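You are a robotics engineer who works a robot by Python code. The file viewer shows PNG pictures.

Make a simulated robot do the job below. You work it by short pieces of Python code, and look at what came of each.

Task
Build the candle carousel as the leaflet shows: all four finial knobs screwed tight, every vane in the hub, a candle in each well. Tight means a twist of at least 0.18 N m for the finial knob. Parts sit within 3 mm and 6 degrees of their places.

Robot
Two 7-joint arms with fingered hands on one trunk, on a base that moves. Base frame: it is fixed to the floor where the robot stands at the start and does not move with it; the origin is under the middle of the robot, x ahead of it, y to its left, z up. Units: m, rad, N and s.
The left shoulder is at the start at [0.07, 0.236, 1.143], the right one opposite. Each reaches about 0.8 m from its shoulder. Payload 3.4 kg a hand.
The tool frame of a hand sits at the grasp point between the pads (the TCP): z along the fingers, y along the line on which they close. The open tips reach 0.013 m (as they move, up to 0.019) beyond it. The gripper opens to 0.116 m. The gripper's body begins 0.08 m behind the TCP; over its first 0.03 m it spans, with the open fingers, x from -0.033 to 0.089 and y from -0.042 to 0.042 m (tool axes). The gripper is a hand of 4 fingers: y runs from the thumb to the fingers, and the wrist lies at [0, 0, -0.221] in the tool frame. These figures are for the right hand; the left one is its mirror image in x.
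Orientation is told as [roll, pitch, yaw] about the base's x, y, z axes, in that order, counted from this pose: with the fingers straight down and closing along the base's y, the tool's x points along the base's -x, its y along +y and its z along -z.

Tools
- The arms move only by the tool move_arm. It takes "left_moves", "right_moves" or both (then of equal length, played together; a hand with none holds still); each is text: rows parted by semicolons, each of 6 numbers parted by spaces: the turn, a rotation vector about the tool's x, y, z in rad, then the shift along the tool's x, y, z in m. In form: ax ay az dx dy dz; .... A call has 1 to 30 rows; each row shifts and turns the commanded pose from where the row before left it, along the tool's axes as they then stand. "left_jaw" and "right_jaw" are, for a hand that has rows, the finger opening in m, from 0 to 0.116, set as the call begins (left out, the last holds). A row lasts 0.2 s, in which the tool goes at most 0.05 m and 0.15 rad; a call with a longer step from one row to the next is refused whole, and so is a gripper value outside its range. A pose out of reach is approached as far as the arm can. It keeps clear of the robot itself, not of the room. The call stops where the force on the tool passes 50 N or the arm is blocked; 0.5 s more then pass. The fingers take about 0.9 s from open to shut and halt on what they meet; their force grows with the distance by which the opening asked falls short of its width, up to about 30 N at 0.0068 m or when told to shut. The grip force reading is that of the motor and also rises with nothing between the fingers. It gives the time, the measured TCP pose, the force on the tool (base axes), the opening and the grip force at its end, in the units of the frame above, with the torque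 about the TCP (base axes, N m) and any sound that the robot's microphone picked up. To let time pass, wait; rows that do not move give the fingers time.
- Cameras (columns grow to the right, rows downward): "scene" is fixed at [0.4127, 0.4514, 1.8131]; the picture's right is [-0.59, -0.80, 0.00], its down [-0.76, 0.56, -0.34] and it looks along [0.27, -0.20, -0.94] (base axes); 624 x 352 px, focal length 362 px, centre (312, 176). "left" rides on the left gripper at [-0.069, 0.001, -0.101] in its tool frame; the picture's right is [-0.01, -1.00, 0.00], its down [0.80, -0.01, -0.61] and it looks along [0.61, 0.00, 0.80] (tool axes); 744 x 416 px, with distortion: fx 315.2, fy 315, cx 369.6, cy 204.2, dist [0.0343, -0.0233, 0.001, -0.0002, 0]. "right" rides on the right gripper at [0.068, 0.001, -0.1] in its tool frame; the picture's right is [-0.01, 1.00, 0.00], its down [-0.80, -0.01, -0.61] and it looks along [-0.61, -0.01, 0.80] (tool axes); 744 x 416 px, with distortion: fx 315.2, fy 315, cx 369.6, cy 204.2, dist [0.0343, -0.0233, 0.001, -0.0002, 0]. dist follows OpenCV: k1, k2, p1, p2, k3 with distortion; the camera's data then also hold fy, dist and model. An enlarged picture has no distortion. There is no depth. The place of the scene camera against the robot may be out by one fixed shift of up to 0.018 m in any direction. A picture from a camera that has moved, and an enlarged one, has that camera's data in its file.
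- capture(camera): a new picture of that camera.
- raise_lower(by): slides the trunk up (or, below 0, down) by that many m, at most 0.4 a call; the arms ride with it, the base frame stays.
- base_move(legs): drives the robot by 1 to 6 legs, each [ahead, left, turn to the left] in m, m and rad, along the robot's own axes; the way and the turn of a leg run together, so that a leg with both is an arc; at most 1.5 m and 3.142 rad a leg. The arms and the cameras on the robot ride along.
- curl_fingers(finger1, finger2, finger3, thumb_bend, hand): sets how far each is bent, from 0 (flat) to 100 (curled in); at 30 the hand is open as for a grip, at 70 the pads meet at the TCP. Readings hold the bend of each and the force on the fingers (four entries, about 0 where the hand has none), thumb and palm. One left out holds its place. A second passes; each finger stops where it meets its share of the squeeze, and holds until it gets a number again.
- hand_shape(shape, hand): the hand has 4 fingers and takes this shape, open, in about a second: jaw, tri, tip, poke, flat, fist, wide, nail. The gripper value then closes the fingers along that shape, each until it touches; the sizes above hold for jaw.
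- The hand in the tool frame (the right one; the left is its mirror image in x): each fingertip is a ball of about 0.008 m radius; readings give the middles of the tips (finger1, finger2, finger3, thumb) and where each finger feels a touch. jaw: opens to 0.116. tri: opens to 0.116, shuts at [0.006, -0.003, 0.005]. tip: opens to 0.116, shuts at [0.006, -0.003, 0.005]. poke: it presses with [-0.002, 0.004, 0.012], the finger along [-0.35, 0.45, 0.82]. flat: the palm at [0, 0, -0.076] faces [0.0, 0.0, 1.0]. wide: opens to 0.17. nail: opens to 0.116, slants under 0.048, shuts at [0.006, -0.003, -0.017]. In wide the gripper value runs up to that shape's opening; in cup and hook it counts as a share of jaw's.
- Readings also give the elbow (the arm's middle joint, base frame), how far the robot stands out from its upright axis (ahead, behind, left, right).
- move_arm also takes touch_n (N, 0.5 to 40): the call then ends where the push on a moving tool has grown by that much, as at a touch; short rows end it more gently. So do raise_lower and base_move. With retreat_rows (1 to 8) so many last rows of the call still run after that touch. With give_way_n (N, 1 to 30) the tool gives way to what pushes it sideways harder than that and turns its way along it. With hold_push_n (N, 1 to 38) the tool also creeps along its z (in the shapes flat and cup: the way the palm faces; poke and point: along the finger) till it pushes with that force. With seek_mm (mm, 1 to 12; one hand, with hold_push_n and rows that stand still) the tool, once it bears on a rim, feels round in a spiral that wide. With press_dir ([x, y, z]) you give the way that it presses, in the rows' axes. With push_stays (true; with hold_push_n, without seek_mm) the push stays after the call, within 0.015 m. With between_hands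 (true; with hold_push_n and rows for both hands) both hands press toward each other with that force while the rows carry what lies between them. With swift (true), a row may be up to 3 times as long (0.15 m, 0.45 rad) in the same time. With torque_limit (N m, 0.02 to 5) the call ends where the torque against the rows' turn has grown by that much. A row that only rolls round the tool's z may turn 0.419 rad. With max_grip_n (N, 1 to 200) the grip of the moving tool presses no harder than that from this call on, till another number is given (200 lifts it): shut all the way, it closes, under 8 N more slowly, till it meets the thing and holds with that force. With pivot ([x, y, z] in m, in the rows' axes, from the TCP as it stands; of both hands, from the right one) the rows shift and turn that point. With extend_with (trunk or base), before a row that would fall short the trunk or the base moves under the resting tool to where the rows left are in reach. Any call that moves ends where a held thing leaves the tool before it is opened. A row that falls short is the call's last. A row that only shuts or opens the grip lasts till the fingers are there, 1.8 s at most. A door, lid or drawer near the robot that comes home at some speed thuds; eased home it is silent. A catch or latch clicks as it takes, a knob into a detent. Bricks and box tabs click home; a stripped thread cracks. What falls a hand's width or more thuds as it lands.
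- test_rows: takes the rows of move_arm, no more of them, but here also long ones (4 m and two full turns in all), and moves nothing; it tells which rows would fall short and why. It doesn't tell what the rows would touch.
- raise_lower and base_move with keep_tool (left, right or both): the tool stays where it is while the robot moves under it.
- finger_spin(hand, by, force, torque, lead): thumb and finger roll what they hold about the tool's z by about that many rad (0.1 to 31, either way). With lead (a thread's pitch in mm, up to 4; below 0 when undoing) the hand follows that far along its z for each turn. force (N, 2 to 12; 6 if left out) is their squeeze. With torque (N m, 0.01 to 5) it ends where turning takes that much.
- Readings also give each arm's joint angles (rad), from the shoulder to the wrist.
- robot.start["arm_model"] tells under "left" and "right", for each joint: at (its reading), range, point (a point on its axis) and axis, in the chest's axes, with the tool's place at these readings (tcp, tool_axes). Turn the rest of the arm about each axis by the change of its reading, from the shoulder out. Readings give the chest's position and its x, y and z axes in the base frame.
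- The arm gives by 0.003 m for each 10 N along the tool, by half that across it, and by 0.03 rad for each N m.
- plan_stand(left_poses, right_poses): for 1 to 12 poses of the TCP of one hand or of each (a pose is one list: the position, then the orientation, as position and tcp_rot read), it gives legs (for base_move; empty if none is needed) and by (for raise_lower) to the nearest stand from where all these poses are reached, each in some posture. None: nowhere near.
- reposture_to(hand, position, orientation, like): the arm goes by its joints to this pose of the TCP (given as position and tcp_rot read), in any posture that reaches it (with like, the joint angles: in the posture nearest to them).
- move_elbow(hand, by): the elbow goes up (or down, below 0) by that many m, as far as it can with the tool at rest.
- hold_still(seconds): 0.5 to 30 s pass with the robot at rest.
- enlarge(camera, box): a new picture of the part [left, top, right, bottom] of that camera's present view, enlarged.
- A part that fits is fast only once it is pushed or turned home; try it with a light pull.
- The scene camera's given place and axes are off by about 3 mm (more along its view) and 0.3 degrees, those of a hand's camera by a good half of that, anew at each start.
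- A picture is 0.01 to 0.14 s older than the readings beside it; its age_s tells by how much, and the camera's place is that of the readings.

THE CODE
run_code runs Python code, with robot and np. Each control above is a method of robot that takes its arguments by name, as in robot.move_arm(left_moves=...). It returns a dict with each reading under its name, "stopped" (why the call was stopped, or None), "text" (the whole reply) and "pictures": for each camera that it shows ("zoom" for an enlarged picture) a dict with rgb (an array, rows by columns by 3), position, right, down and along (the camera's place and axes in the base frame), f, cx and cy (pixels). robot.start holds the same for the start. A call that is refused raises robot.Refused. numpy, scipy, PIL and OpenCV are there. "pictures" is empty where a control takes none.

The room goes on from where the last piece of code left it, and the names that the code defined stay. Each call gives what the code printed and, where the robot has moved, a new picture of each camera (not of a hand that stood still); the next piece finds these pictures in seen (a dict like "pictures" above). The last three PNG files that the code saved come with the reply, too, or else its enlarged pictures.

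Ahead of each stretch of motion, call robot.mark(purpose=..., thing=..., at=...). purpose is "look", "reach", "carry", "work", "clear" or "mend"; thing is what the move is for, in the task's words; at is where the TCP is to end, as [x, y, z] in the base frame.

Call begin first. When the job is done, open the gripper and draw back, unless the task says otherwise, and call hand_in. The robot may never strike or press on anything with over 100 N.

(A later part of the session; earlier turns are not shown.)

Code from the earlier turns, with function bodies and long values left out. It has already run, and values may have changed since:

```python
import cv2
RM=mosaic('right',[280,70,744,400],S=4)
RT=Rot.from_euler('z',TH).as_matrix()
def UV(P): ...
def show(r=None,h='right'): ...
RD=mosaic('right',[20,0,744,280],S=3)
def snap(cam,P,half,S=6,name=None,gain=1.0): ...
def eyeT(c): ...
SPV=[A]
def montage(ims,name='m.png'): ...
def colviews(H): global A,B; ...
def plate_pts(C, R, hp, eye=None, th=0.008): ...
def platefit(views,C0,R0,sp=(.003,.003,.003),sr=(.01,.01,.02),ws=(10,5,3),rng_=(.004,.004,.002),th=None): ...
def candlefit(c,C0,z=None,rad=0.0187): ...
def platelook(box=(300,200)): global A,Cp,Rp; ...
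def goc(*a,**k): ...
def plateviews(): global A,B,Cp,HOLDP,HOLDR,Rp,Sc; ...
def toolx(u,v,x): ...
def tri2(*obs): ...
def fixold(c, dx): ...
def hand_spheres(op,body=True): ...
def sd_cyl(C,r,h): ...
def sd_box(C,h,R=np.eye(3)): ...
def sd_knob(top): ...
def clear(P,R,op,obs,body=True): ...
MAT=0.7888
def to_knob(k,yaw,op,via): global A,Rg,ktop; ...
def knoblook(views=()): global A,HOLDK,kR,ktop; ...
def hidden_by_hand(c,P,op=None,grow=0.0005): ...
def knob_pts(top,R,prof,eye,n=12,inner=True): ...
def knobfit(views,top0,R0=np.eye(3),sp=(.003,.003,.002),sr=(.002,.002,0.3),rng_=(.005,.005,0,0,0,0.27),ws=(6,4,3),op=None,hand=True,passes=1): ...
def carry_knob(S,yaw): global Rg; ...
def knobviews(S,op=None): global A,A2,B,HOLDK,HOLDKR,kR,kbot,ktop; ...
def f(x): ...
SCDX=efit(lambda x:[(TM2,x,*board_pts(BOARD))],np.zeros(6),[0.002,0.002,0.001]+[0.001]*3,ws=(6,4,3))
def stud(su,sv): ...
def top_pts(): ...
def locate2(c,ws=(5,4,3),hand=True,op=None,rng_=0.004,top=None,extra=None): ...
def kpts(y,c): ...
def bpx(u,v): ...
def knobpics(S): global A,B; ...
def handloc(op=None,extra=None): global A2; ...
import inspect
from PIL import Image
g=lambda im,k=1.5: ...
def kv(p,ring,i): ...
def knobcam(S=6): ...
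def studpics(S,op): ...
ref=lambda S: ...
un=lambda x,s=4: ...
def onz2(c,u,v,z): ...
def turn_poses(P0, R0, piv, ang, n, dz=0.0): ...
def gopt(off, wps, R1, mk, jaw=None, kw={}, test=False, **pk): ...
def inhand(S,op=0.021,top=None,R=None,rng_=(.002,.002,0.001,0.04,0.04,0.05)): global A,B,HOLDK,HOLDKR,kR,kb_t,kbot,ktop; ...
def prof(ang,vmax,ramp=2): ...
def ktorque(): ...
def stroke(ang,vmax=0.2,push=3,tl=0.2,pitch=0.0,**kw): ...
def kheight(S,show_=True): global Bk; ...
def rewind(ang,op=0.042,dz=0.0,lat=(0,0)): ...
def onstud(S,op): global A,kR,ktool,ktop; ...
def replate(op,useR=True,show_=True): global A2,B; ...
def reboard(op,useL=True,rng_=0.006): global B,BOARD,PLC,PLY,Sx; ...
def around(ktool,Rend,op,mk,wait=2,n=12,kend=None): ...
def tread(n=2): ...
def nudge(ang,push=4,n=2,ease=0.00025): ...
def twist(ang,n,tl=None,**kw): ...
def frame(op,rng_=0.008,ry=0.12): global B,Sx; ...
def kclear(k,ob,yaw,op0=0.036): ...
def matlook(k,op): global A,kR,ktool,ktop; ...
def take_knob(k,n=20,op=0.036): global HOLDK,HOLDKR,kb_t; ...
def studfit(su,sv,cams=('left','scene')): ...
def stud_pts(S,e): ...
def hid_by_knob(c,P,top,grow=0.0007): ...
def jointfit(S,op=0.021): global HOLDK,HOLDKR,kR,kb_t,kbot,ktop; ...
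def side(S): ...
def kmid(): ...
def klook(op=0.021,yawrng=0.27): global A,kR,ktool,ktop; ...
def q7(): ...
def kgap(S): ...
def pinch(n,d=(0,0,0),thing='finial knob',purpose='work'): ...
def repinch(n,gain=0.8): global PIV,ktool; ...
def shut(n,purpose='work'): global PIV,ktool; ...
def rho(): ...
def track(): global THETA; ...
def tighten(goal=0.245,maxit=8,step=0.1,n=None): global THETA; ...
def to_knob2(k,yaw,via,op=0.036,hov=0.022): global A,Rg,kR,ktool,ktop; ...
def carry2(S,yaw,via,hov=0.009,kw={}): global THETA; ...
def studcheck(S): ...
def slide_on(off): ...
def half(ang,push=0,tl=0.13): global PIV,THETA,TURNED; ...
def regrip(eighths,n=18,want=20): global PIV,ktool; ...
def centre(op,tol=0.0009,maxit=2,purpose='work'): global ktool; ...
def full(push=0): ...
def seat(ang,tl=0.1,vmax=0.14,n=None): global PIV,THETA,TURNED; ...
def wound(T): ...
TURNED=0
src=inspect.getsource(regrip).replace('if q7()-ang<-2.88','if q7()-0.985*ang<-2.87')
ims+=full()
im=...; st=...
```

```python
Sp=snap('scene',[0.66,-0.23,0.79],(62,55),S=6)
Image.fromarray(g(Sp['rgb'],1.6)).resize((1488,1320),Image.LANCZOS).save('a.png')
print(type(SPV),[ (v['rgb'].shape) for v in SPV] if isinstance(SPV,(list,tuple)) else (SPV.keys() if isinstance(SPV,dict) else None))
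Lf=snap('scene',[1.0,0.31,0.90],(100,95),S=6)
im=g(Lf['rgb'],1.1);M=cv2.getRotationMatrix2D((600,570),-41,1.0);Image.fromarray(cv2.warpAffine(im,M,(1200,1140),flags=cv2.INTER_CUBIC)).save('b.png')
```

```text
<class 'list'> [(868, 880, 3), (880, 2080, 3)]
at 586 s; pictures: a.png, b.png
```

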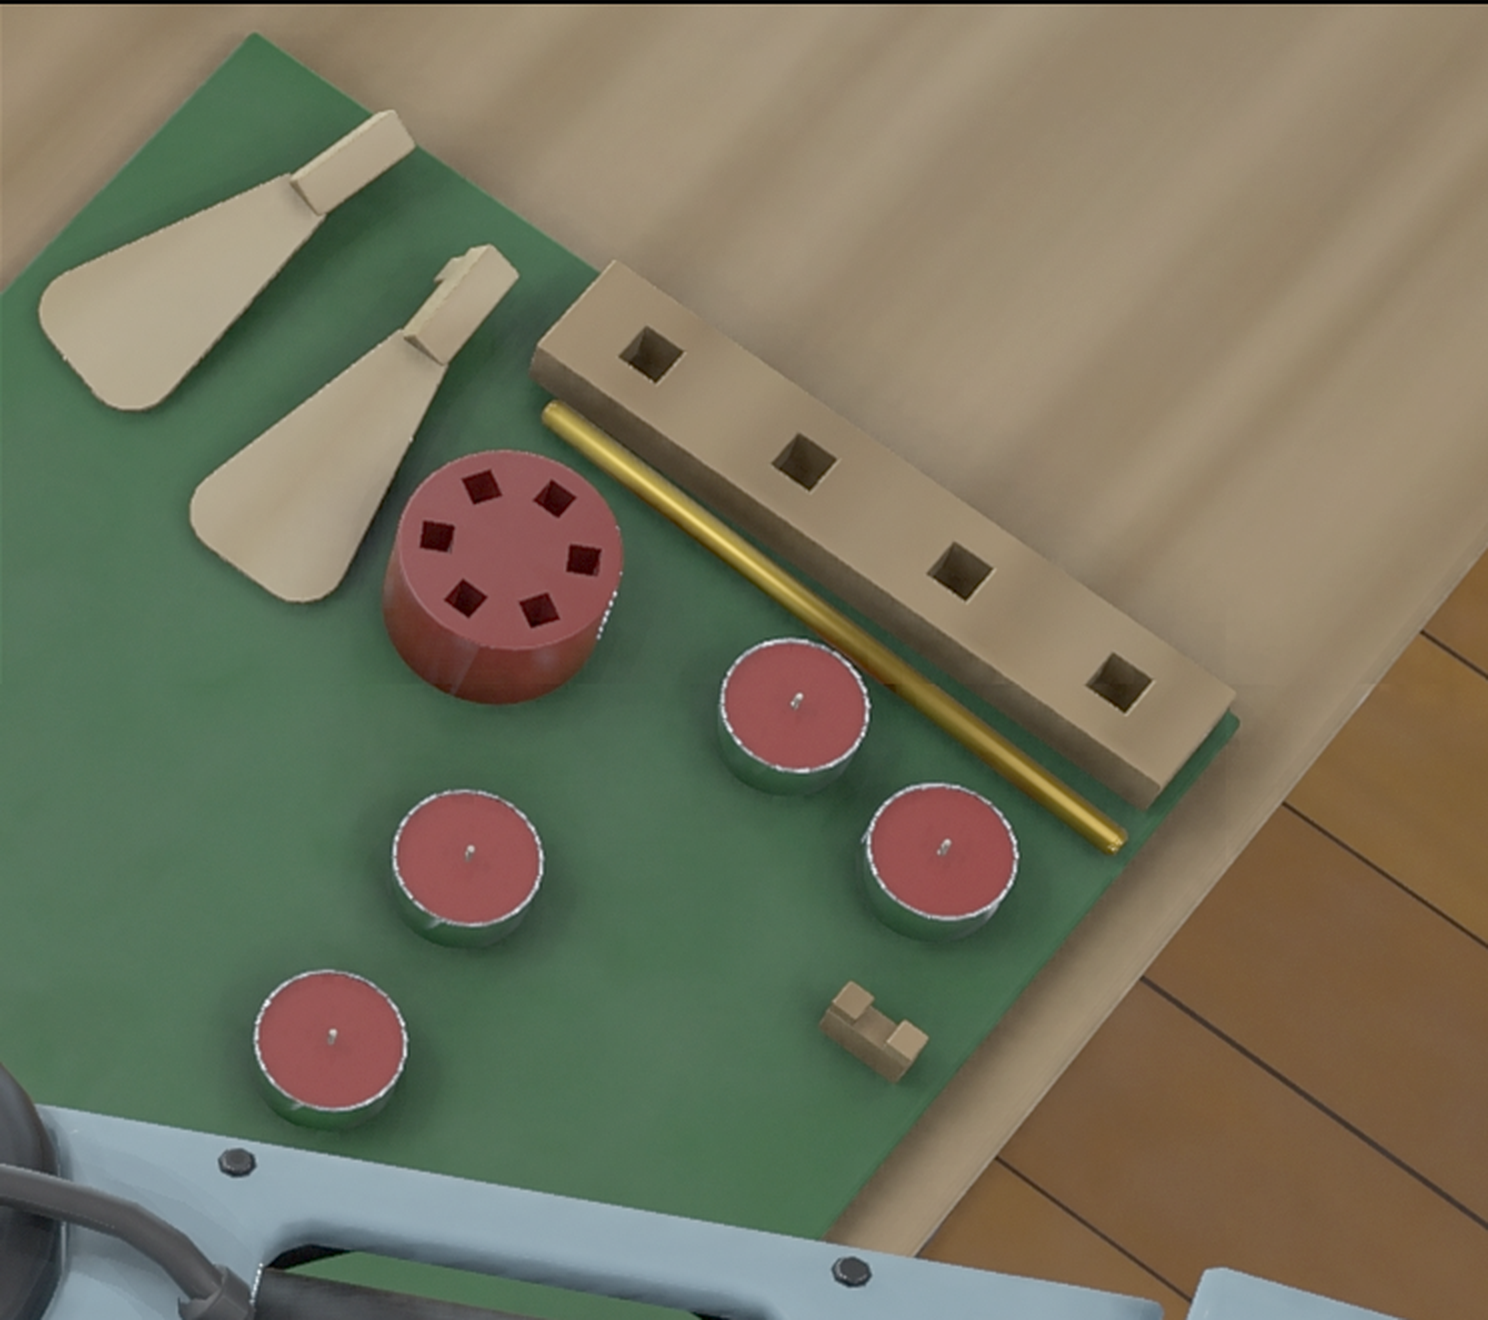

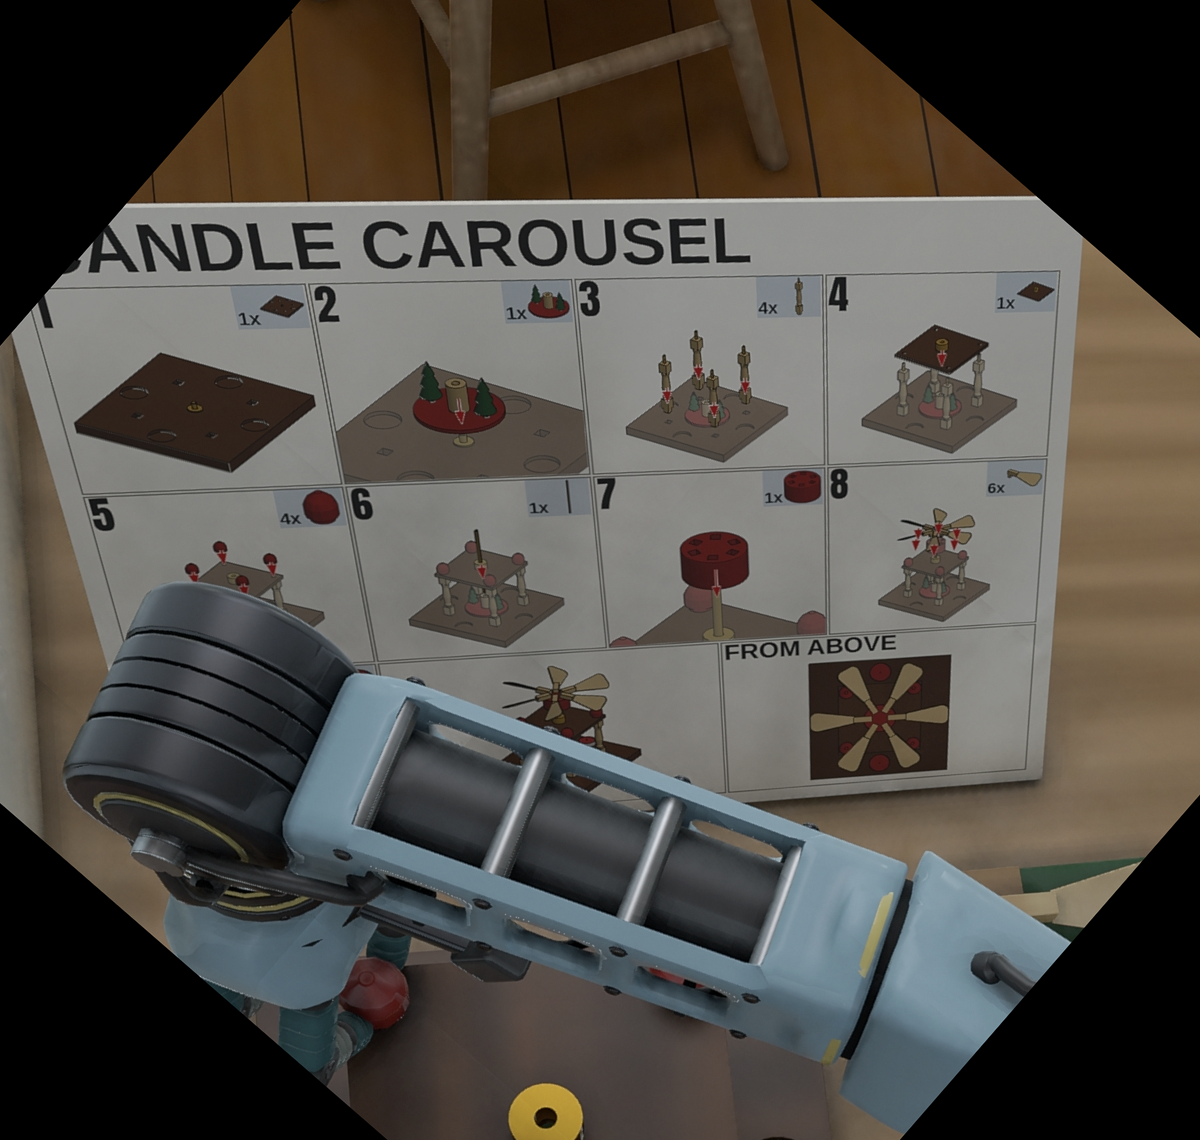

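```python
Sp['dx']=SCDX.copy();k=Sp['rgb'].shape[1]/1488
def sp(x,y,z): return onz2(Sp,(x+.5)*k-.5,(y+.5)*k-.5,z)
print('rod far',sp(548,410,MAT+0.004),'near',sp(1121,845,MAT+0.004))
for n,(x,y) in dict(rack_far_in=(538,347),rack_far_out=(613,260),rack_near_in=(1158,783),rack_near_out=(1235,693)).items(): print(n,sp(x,y,0.805))
print('rack foot',sp(530,378,MAT),sp(1147,807,MAT))
print('mat edge',sp(1240,722,MAT),sp(830,1236,MAT),'table edge',sp(1488,548,0.785),sp(915,1255,0.785))
print('hub',sp(510,549,0.821),'c1',sp(794,705,MAT+0.016),'c2',sp(941,851,MAT+0.016),'c3',sp(468,857,MAT+0.016),'c4',sp(331,1040,MAT+0.016))
print('vane root',[sp(x,y,0.80) for x,y in((444,364),(519,277),(488,244),(404,331))],'blade',[sp(x,y,0.795) for x,y in((412,440),(330,590))])
for i,v in enumerate(SPV): Image.fromarray(g(v['rgb'],1.5)).save('ab'[i]+'.png')
```

```text
rod far [ 0.7448 -0.253   0.7928] near [ 0.5554 -0.2458  0.7928]
rack_far_in [ 0.7555 -0.2595  0.805 ]
rack_far_out [ 0.7562 -0.2939  0.805 ]
rack_near_in [ 0.5576 -0.2593  0.805 ]
rack_near_out [ 0.5569 -0.2935  0.805 ]
rack foot [ 0.7553 -0.2601  0.7888] [ 0.5566 -0.2614  0.7888]
mat edge [ 0.5519 -0.2975  0.7888] [ 0.5503 -0.1118  0.7888] table edge [ 0.5304 -0.3854  0.785 ] [ 0.5312 -0.1231  0.785 ]
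hub [ 0.7214 -0.1976  0.821 ] c1 [ 0.6416 -0.2174  0.8048] c2 [ 0.5889 -0.2079  0.8048] c3 [ 0.6798 -0.1289  0.8048] c4 [ 0.6755 -0.0667  0.8048]
vane root [array([ 0.7727, -0.2421,  0.8   ]), array([ 0.7735, -0.2765,  0.8   ]), array([ 0.7861, -0.2793,  0.8   ]), array([ 0.787 , -0.2433,  0.8   ])] blade [array([ 0.7664, -0.2211,  0.795 ]), array([ 0.7556, -0.1715,  0.795 ])]
at 586 s; pictures: a.png
```

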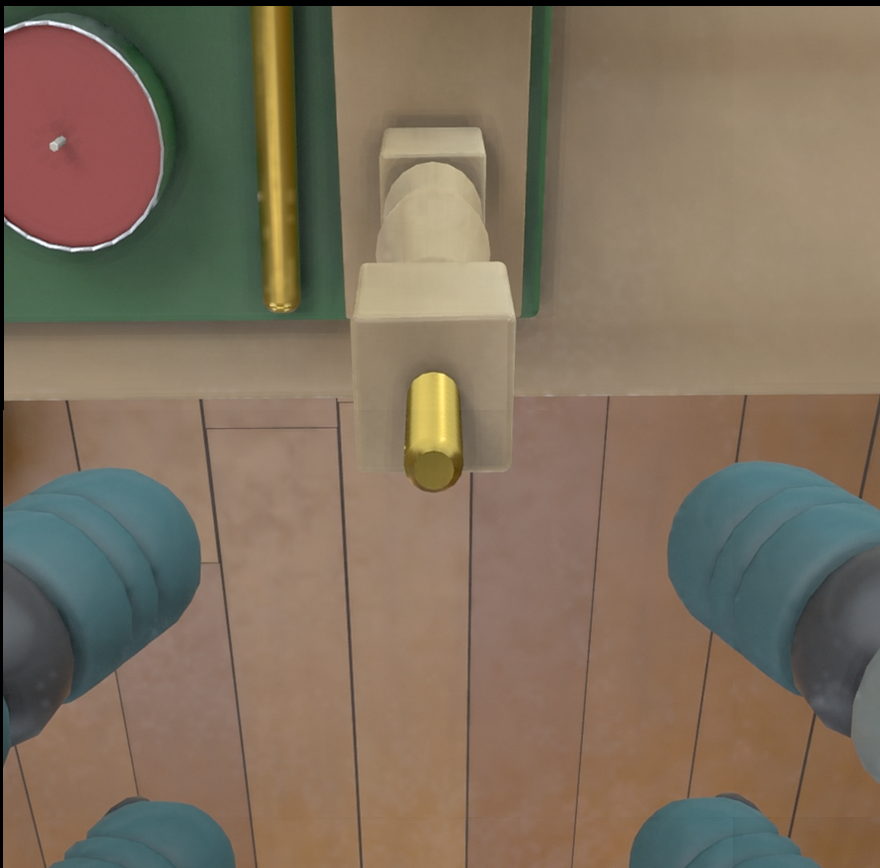

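```python
show();show(h='left')
c=robot.capture(camera='scene')['pictures']['scene']
Image.fromarray(cv2.resize(g(np.asarray(c['rgb']),1.3),None,fx=2.5,fy=2.5,interpolation=cv2.INTER_CUBIC)).save('a.png')
S1=snap('scene',np.array([0.70,-0.19,0.79]),(75,75),S=6);S1['dx']=SCDX.copy()
Image.fromarray(cv2.resize(g(S1['rgb'],1.5),None,fx=1.5,fy=1.5,interpolation=cv2.INTER_CUBIC)).save('m.png')
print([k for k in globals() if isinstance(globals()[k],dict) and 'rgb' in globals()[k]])
```

```text
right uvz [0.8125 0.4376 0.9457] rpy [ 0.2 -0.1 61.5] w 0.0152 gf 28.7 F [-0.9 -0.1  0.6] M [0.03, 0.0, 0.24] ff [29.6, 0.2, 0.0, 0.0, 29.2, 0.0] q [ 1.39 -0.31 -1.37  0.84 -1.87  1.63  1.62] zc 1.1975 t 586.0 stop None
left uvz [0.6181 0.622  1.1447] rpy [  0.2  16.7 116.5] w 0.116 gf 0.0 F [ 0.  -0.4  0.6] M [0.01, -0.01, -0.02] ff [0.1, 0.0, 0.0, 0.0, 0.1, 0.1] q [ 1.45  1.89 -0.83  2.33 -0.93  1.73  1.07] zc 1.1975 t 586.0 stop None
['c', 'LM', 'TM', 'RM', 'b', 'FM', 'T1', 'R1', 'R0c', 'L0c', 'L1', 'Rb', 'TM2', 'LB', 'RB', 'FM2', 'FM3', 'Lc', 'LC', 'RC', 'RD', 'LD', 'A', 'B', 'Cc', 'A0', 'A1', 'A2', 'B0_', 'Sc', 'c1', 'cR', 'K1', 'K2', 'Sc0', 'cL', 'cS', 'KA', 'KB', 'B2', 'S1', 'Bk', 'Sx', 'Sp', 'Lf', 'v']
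at 586 s; pictures: a.png, m.png
```

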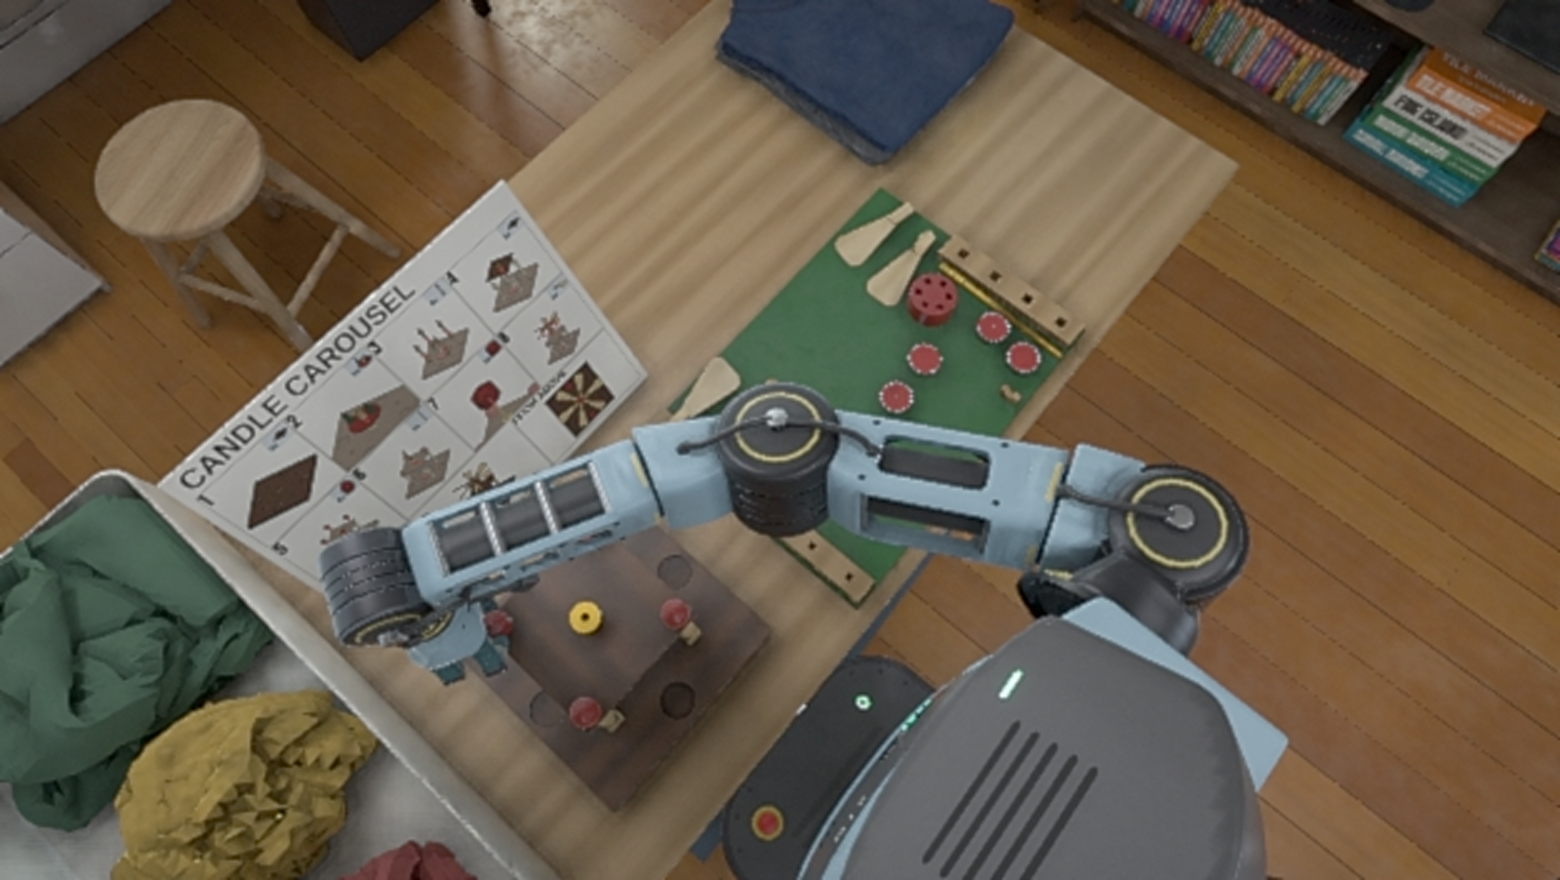

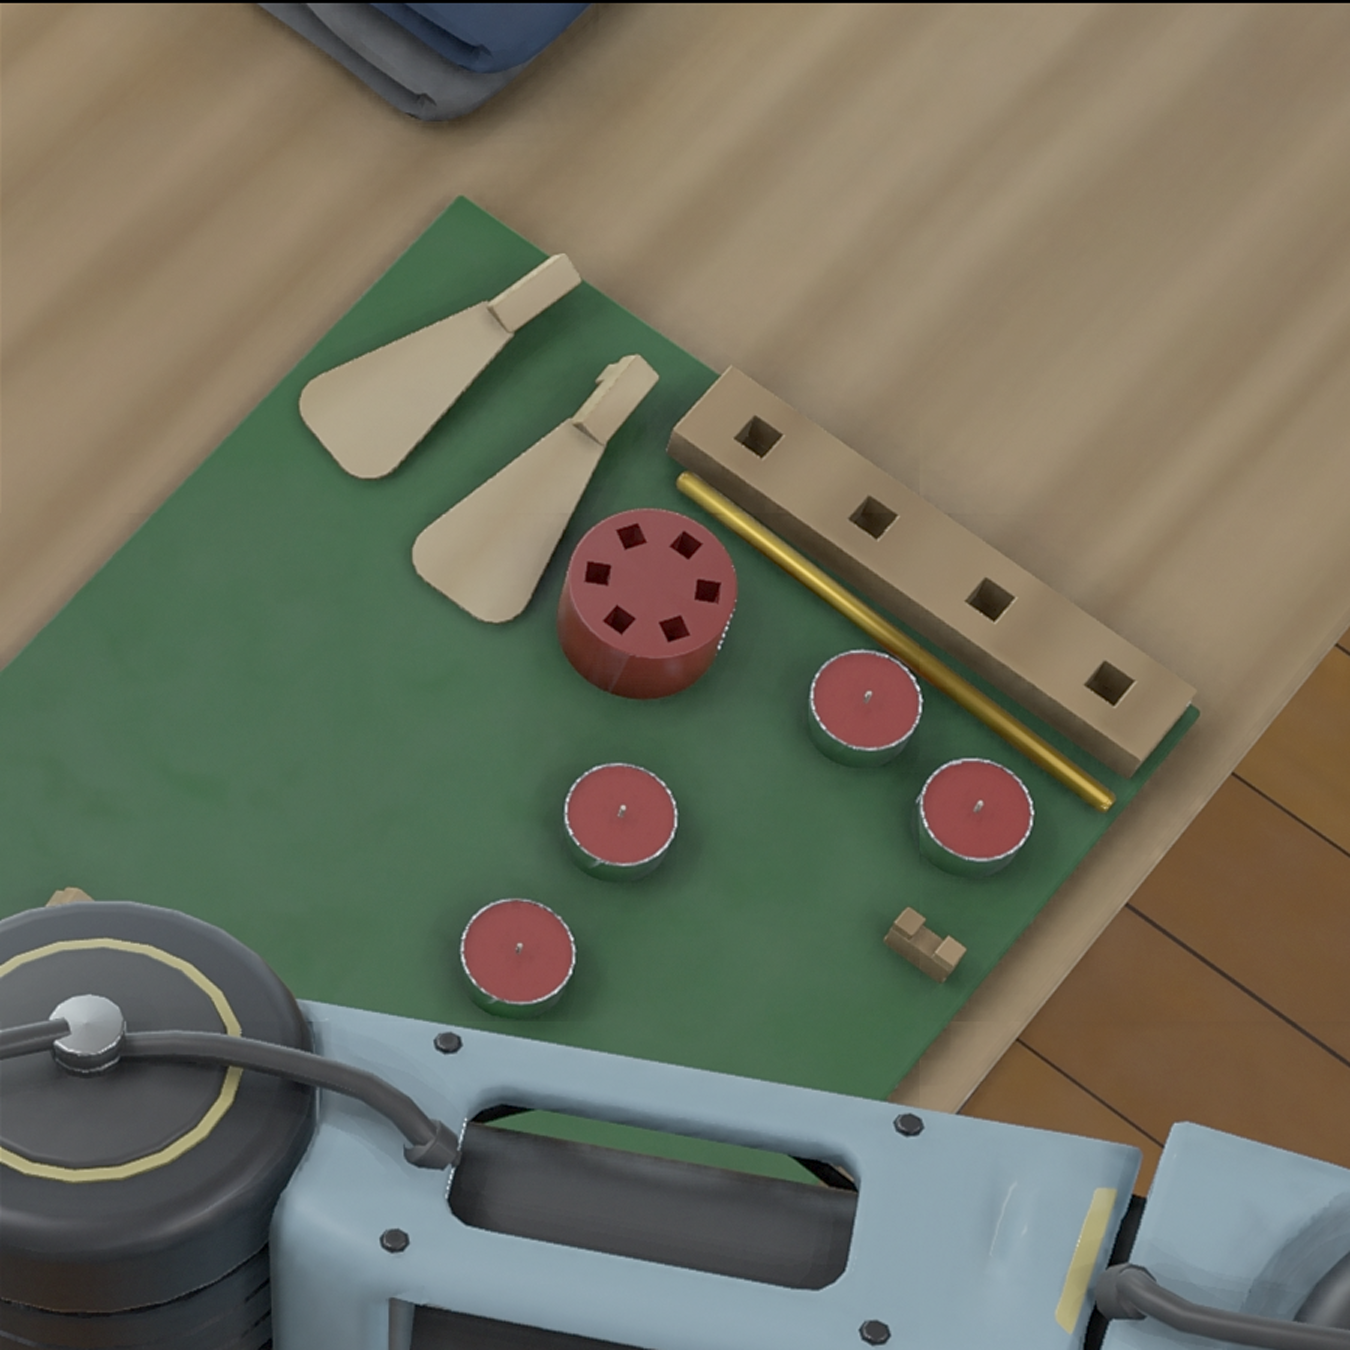

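```python
for n in ['LM','TM','RM','FM','T1','R1','R0c','L0c','L1','Rb','TM2','LB','RB','FM2','FM3','Lc','LC','RC','RD','LD','Lf']:
    c=globals()[n];print(n,c['rgb'].shape,c.get('kind'),UV(np.array(c['position'])).round(3),(RT.T@np.array(c['along'])).round(2),round(c['f']))
print(type(SPV), len(SPV))
for c in (SPV.values() if isinstance(SPV,dict) else SPV):
    try: print(c['rgb'].shape,c.get('kind'),UV(np.array(c['position'])).round(3),(RT.T@np.array(c['along'])).round(2),round(c['f']))
    except Exception as e: print(type(c),e)
```

```text
LM (1170, 1260, 3) None [0.504 0.346 1.813] [ 0.22 -0.26 -0.94] 2172
TM (1650, 1680, 3) None [0.504 0.346 1.813] [ 0.22 -0.26 -0.94] 2172
RM (1320, 1856, 3) right [ 0.364 -0.156  1.158] [ 0.59 -0.14 -0.8 ] 1261
FM (480, 720, 3) None [0.504 0.346 1.813] [ 0.22 -0.26 -0.94] 2172
T1 (1650, 1680, 3) None [0.513 0.339 1.815] [ 0.22 -0.25 -0.94] 2172
R1 (1320, 1856, 3) None [ 0.364 -0.158  1.159] [ 0.59 -0.14 -0.79] 1261
R0c (416, 744, 3) None [ 0.364 -0.156  1.158] [ 0.59 -0.14 -0.8 ] 315
L0c (416, 744, 3) None [0.587 0.237 1.138] [-0.59  0.13 -0.79] 315
L1 (1170, 1260, 3) None [0.513 0.339 1.815] [ 0.22 -0.25 -0.94] 2172
Rb (416, 744, 3) None [ 0.167 -0.315  1.091] [ 0.59 -0.14 -0.8 ] 315
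TM2 (1650, 1680, 3) scene [0.504 0.346 1.813] [ 0.22 -0.26 -0.94] 2172
LB (1280, 1456, 3) left [0.326 0.342 1.17 ] [ 0.2  -0.79 -0.59] 1261
RB (930, 1620, 3) right [ 0.167 -0.315  1.091] [ 0.59 -0.14 -0.8 ] 1576
FM2 (432, 600, 3) None [0.504 0.346 1.813] [ 0.22 -0.26 -0.94] 2172
FM3 (450, 534, 3) None [0.504 0.346 1.813] [ 0.22 -0.26 -0.94] 2172
Lc (416, 744, 3) None [0.352 0.711 1.17 ] [ 0.37 -0.72 -0.59] 315
LC (1050, 1422, 3) left [0.352 0.711 1.17 ] [ 0.37 -0.72 -0.59] 946
RC (1100, 1600, 3) right [0.351 0.034 1.091] [ 0.61 -0.   -0.8 ] 1576
RD (840, 2172, 3) right [0.57  0.029 1.09 ] [ 0.6  -0.01 -0.8 ] 946
LD (1400, 1375, 3) left [0.577 0.704 1.17 ] [ 0.36 -0.72 -0.59] 1576
Lf (1140, 1200, 3) scene [0.504 0.346 1.813] [ 0.22 -0.26 -0.94] 2172
<class 'list'> 2
(868, 880, 3) right [ 0.631 -0.277  1.064] [-0.6   0.01 -0.8 ] 1261
(880, 2080, 3) right [ 0.782 -0.279  1.066] [-0.61  0.01 -0.8 ] 1261
at 586 s; pictures: none, as the robot has not moved
```

```python
Image.fromarray(g(SPV[1]['rgb'],1.5)).save('a.png')
Image.fromarray(g(RM['rgb'],1.5)).save('b.png')
Image.fromarray(g(RD['rgb'],1.5)).save('m.png')
```

```text
at 586 s; pictures: b.png
```

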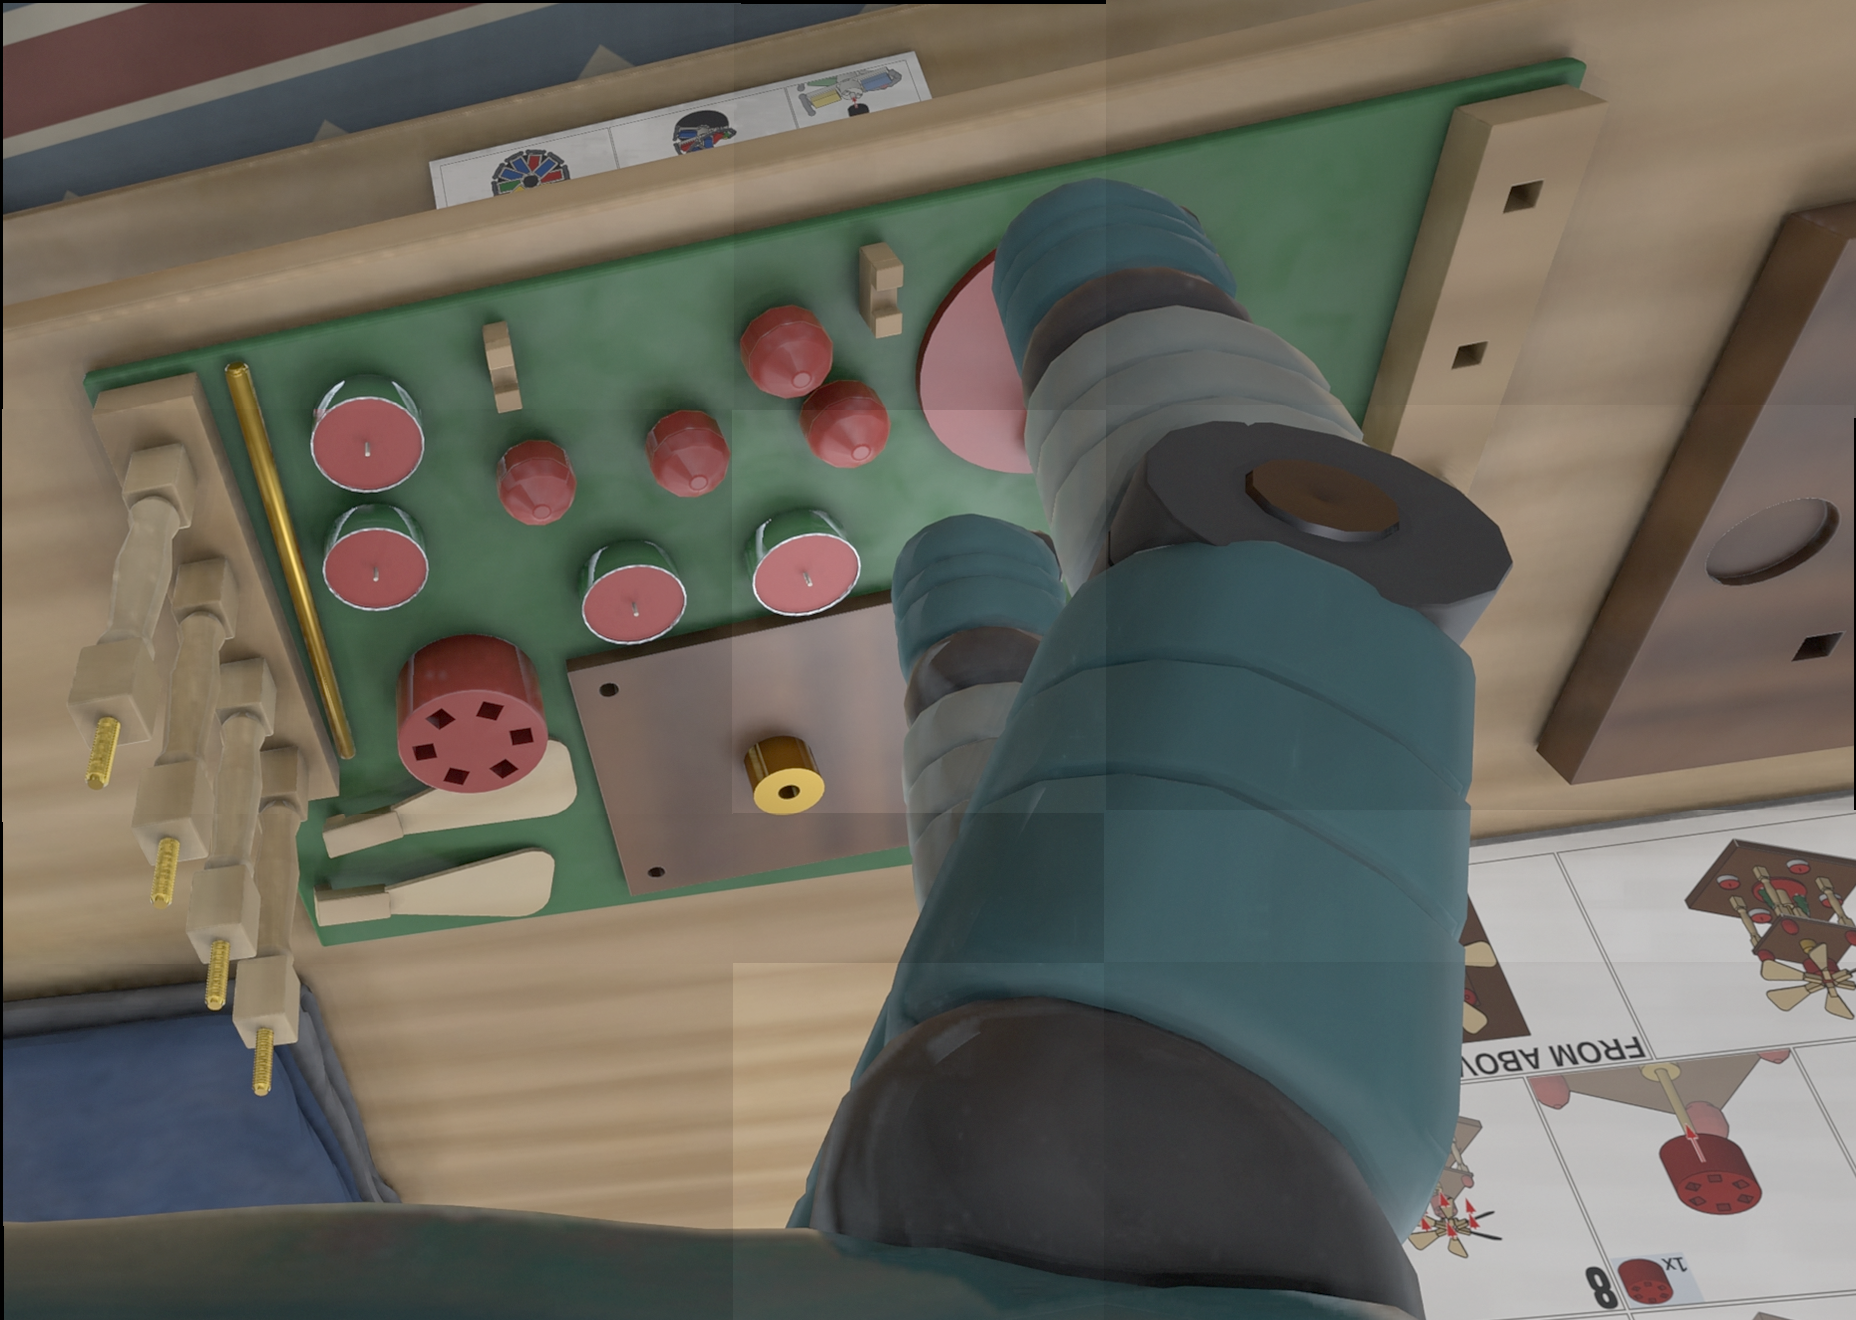

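View /workdir/runs/start0/a.png

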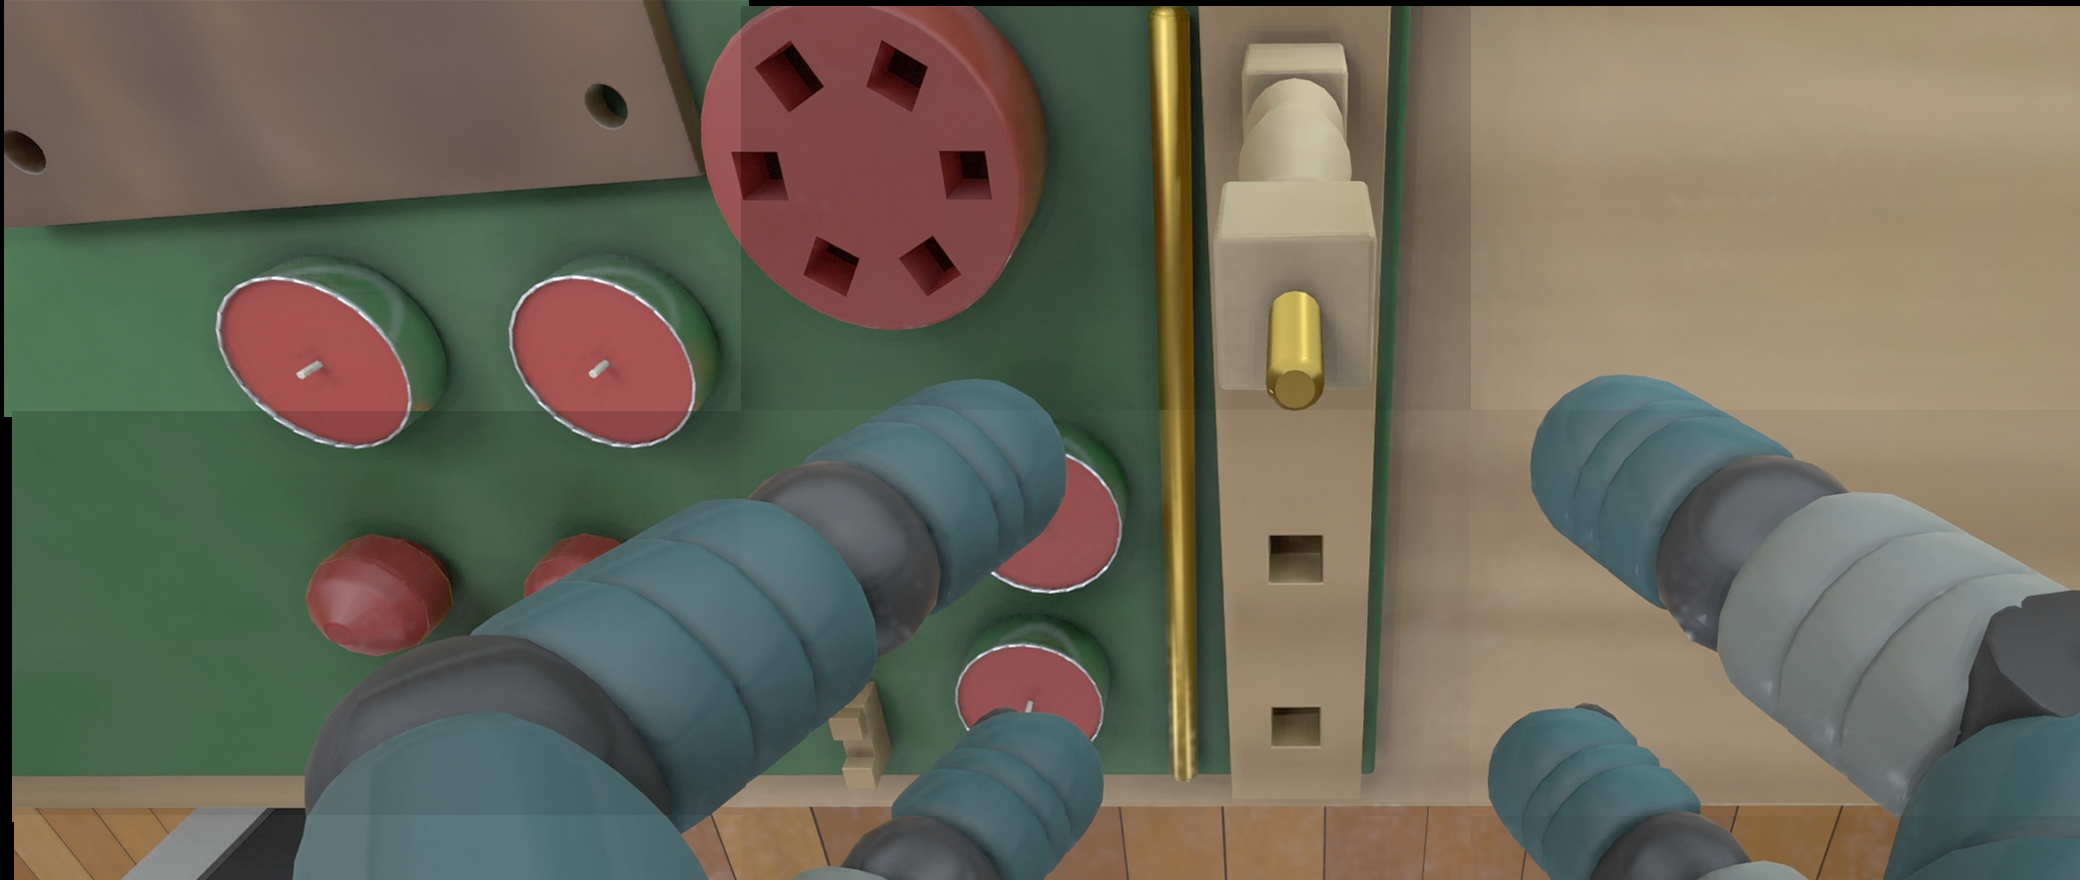

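View /workdir/runs/start0/m.png

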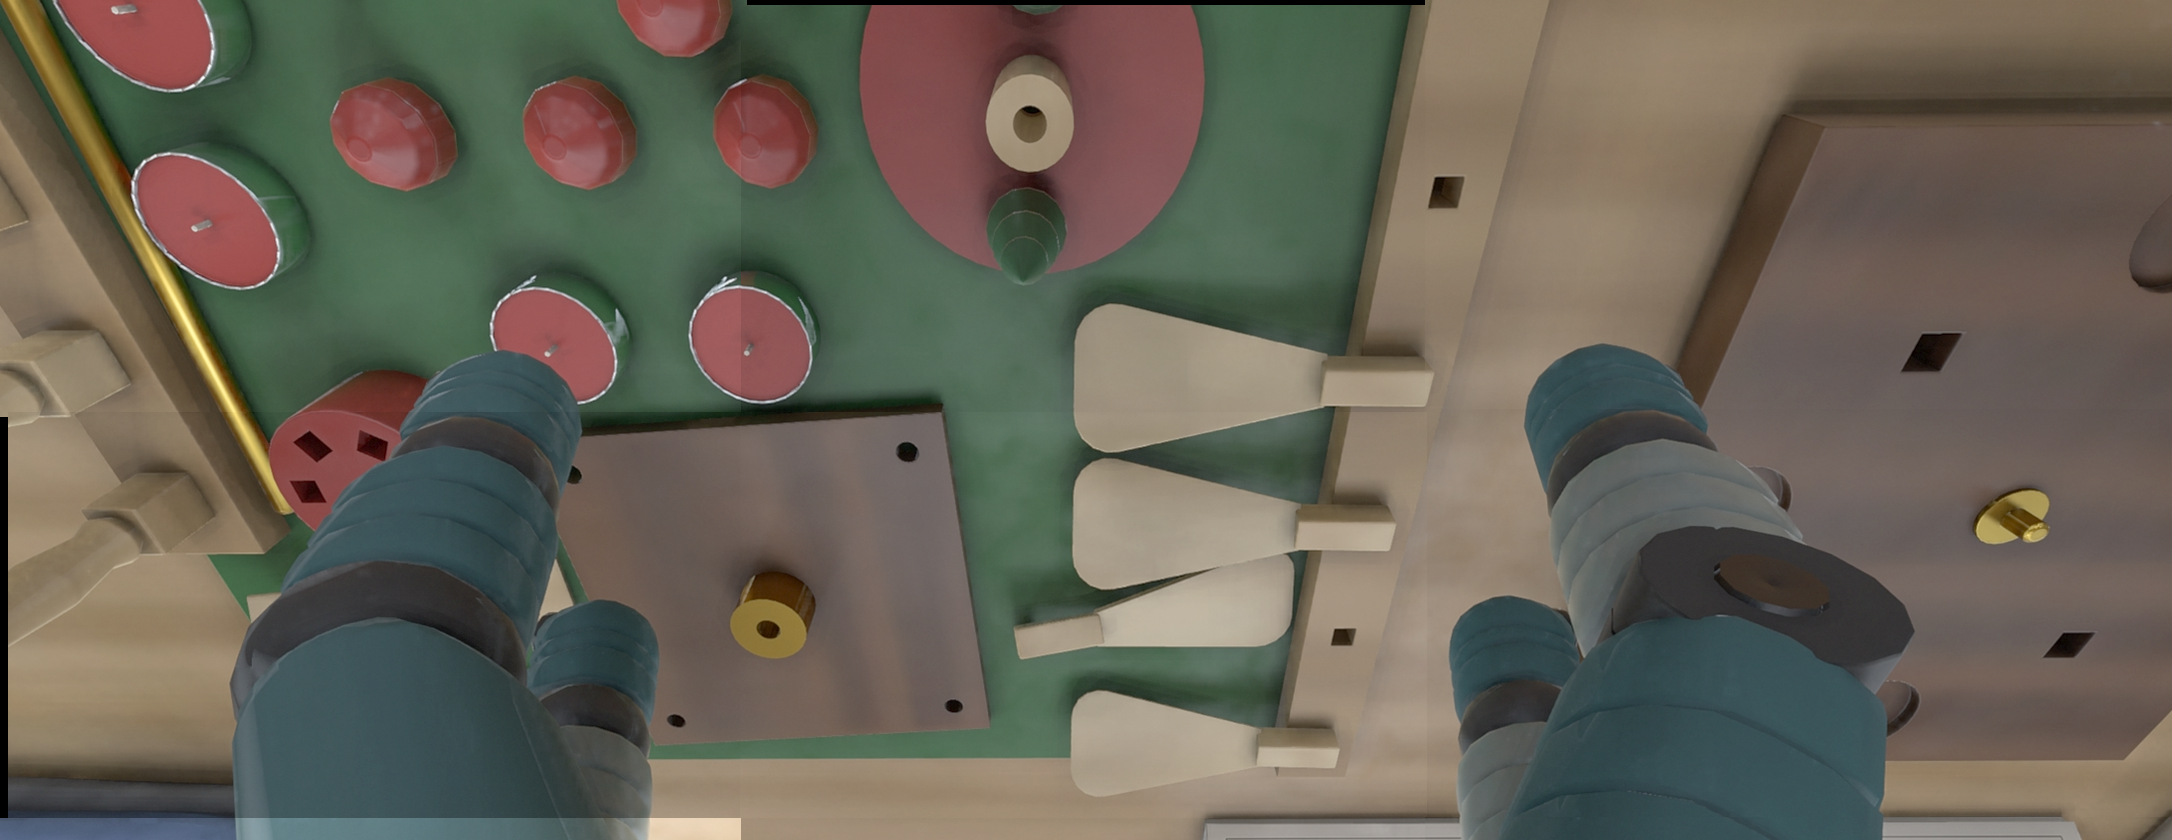

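```python
def zoomgrid(c,box,s,gam=1.5,step=20):
    l,t,r,b=box;im=cv2.resize(g(np.asarray(c['rgb'])[t:b,l:r],gam),None,fx=s,fy=s,interpolation=cv2.INTER_CUBIC)
    for x in range((l//step+1)*step,r,step):
        X=int((x-l+.5)*s);cv2.line(im,(X,0),(X,8),(255,255,0),1);cv2.putText(im,str(x),(X-14,22),0,0.4,(255,255,0),1)
    for y in range((t//step+1)*step,b,step):
        Y=int((y-t+.5)*s);cv2.line(im,(0,Y),(8,Y),(255,255,0),1);cv2.putText(im,str(y),(10,Y+4),0,0.4,(255,255,0),1)
    return im
montage([zoomgrid(S1,(180,150,480,430),3.2),zoomgrid(RM,(290,720,600,960),3.2)],'m.png')
```

```text
at 586 s; pictures: m.png
```

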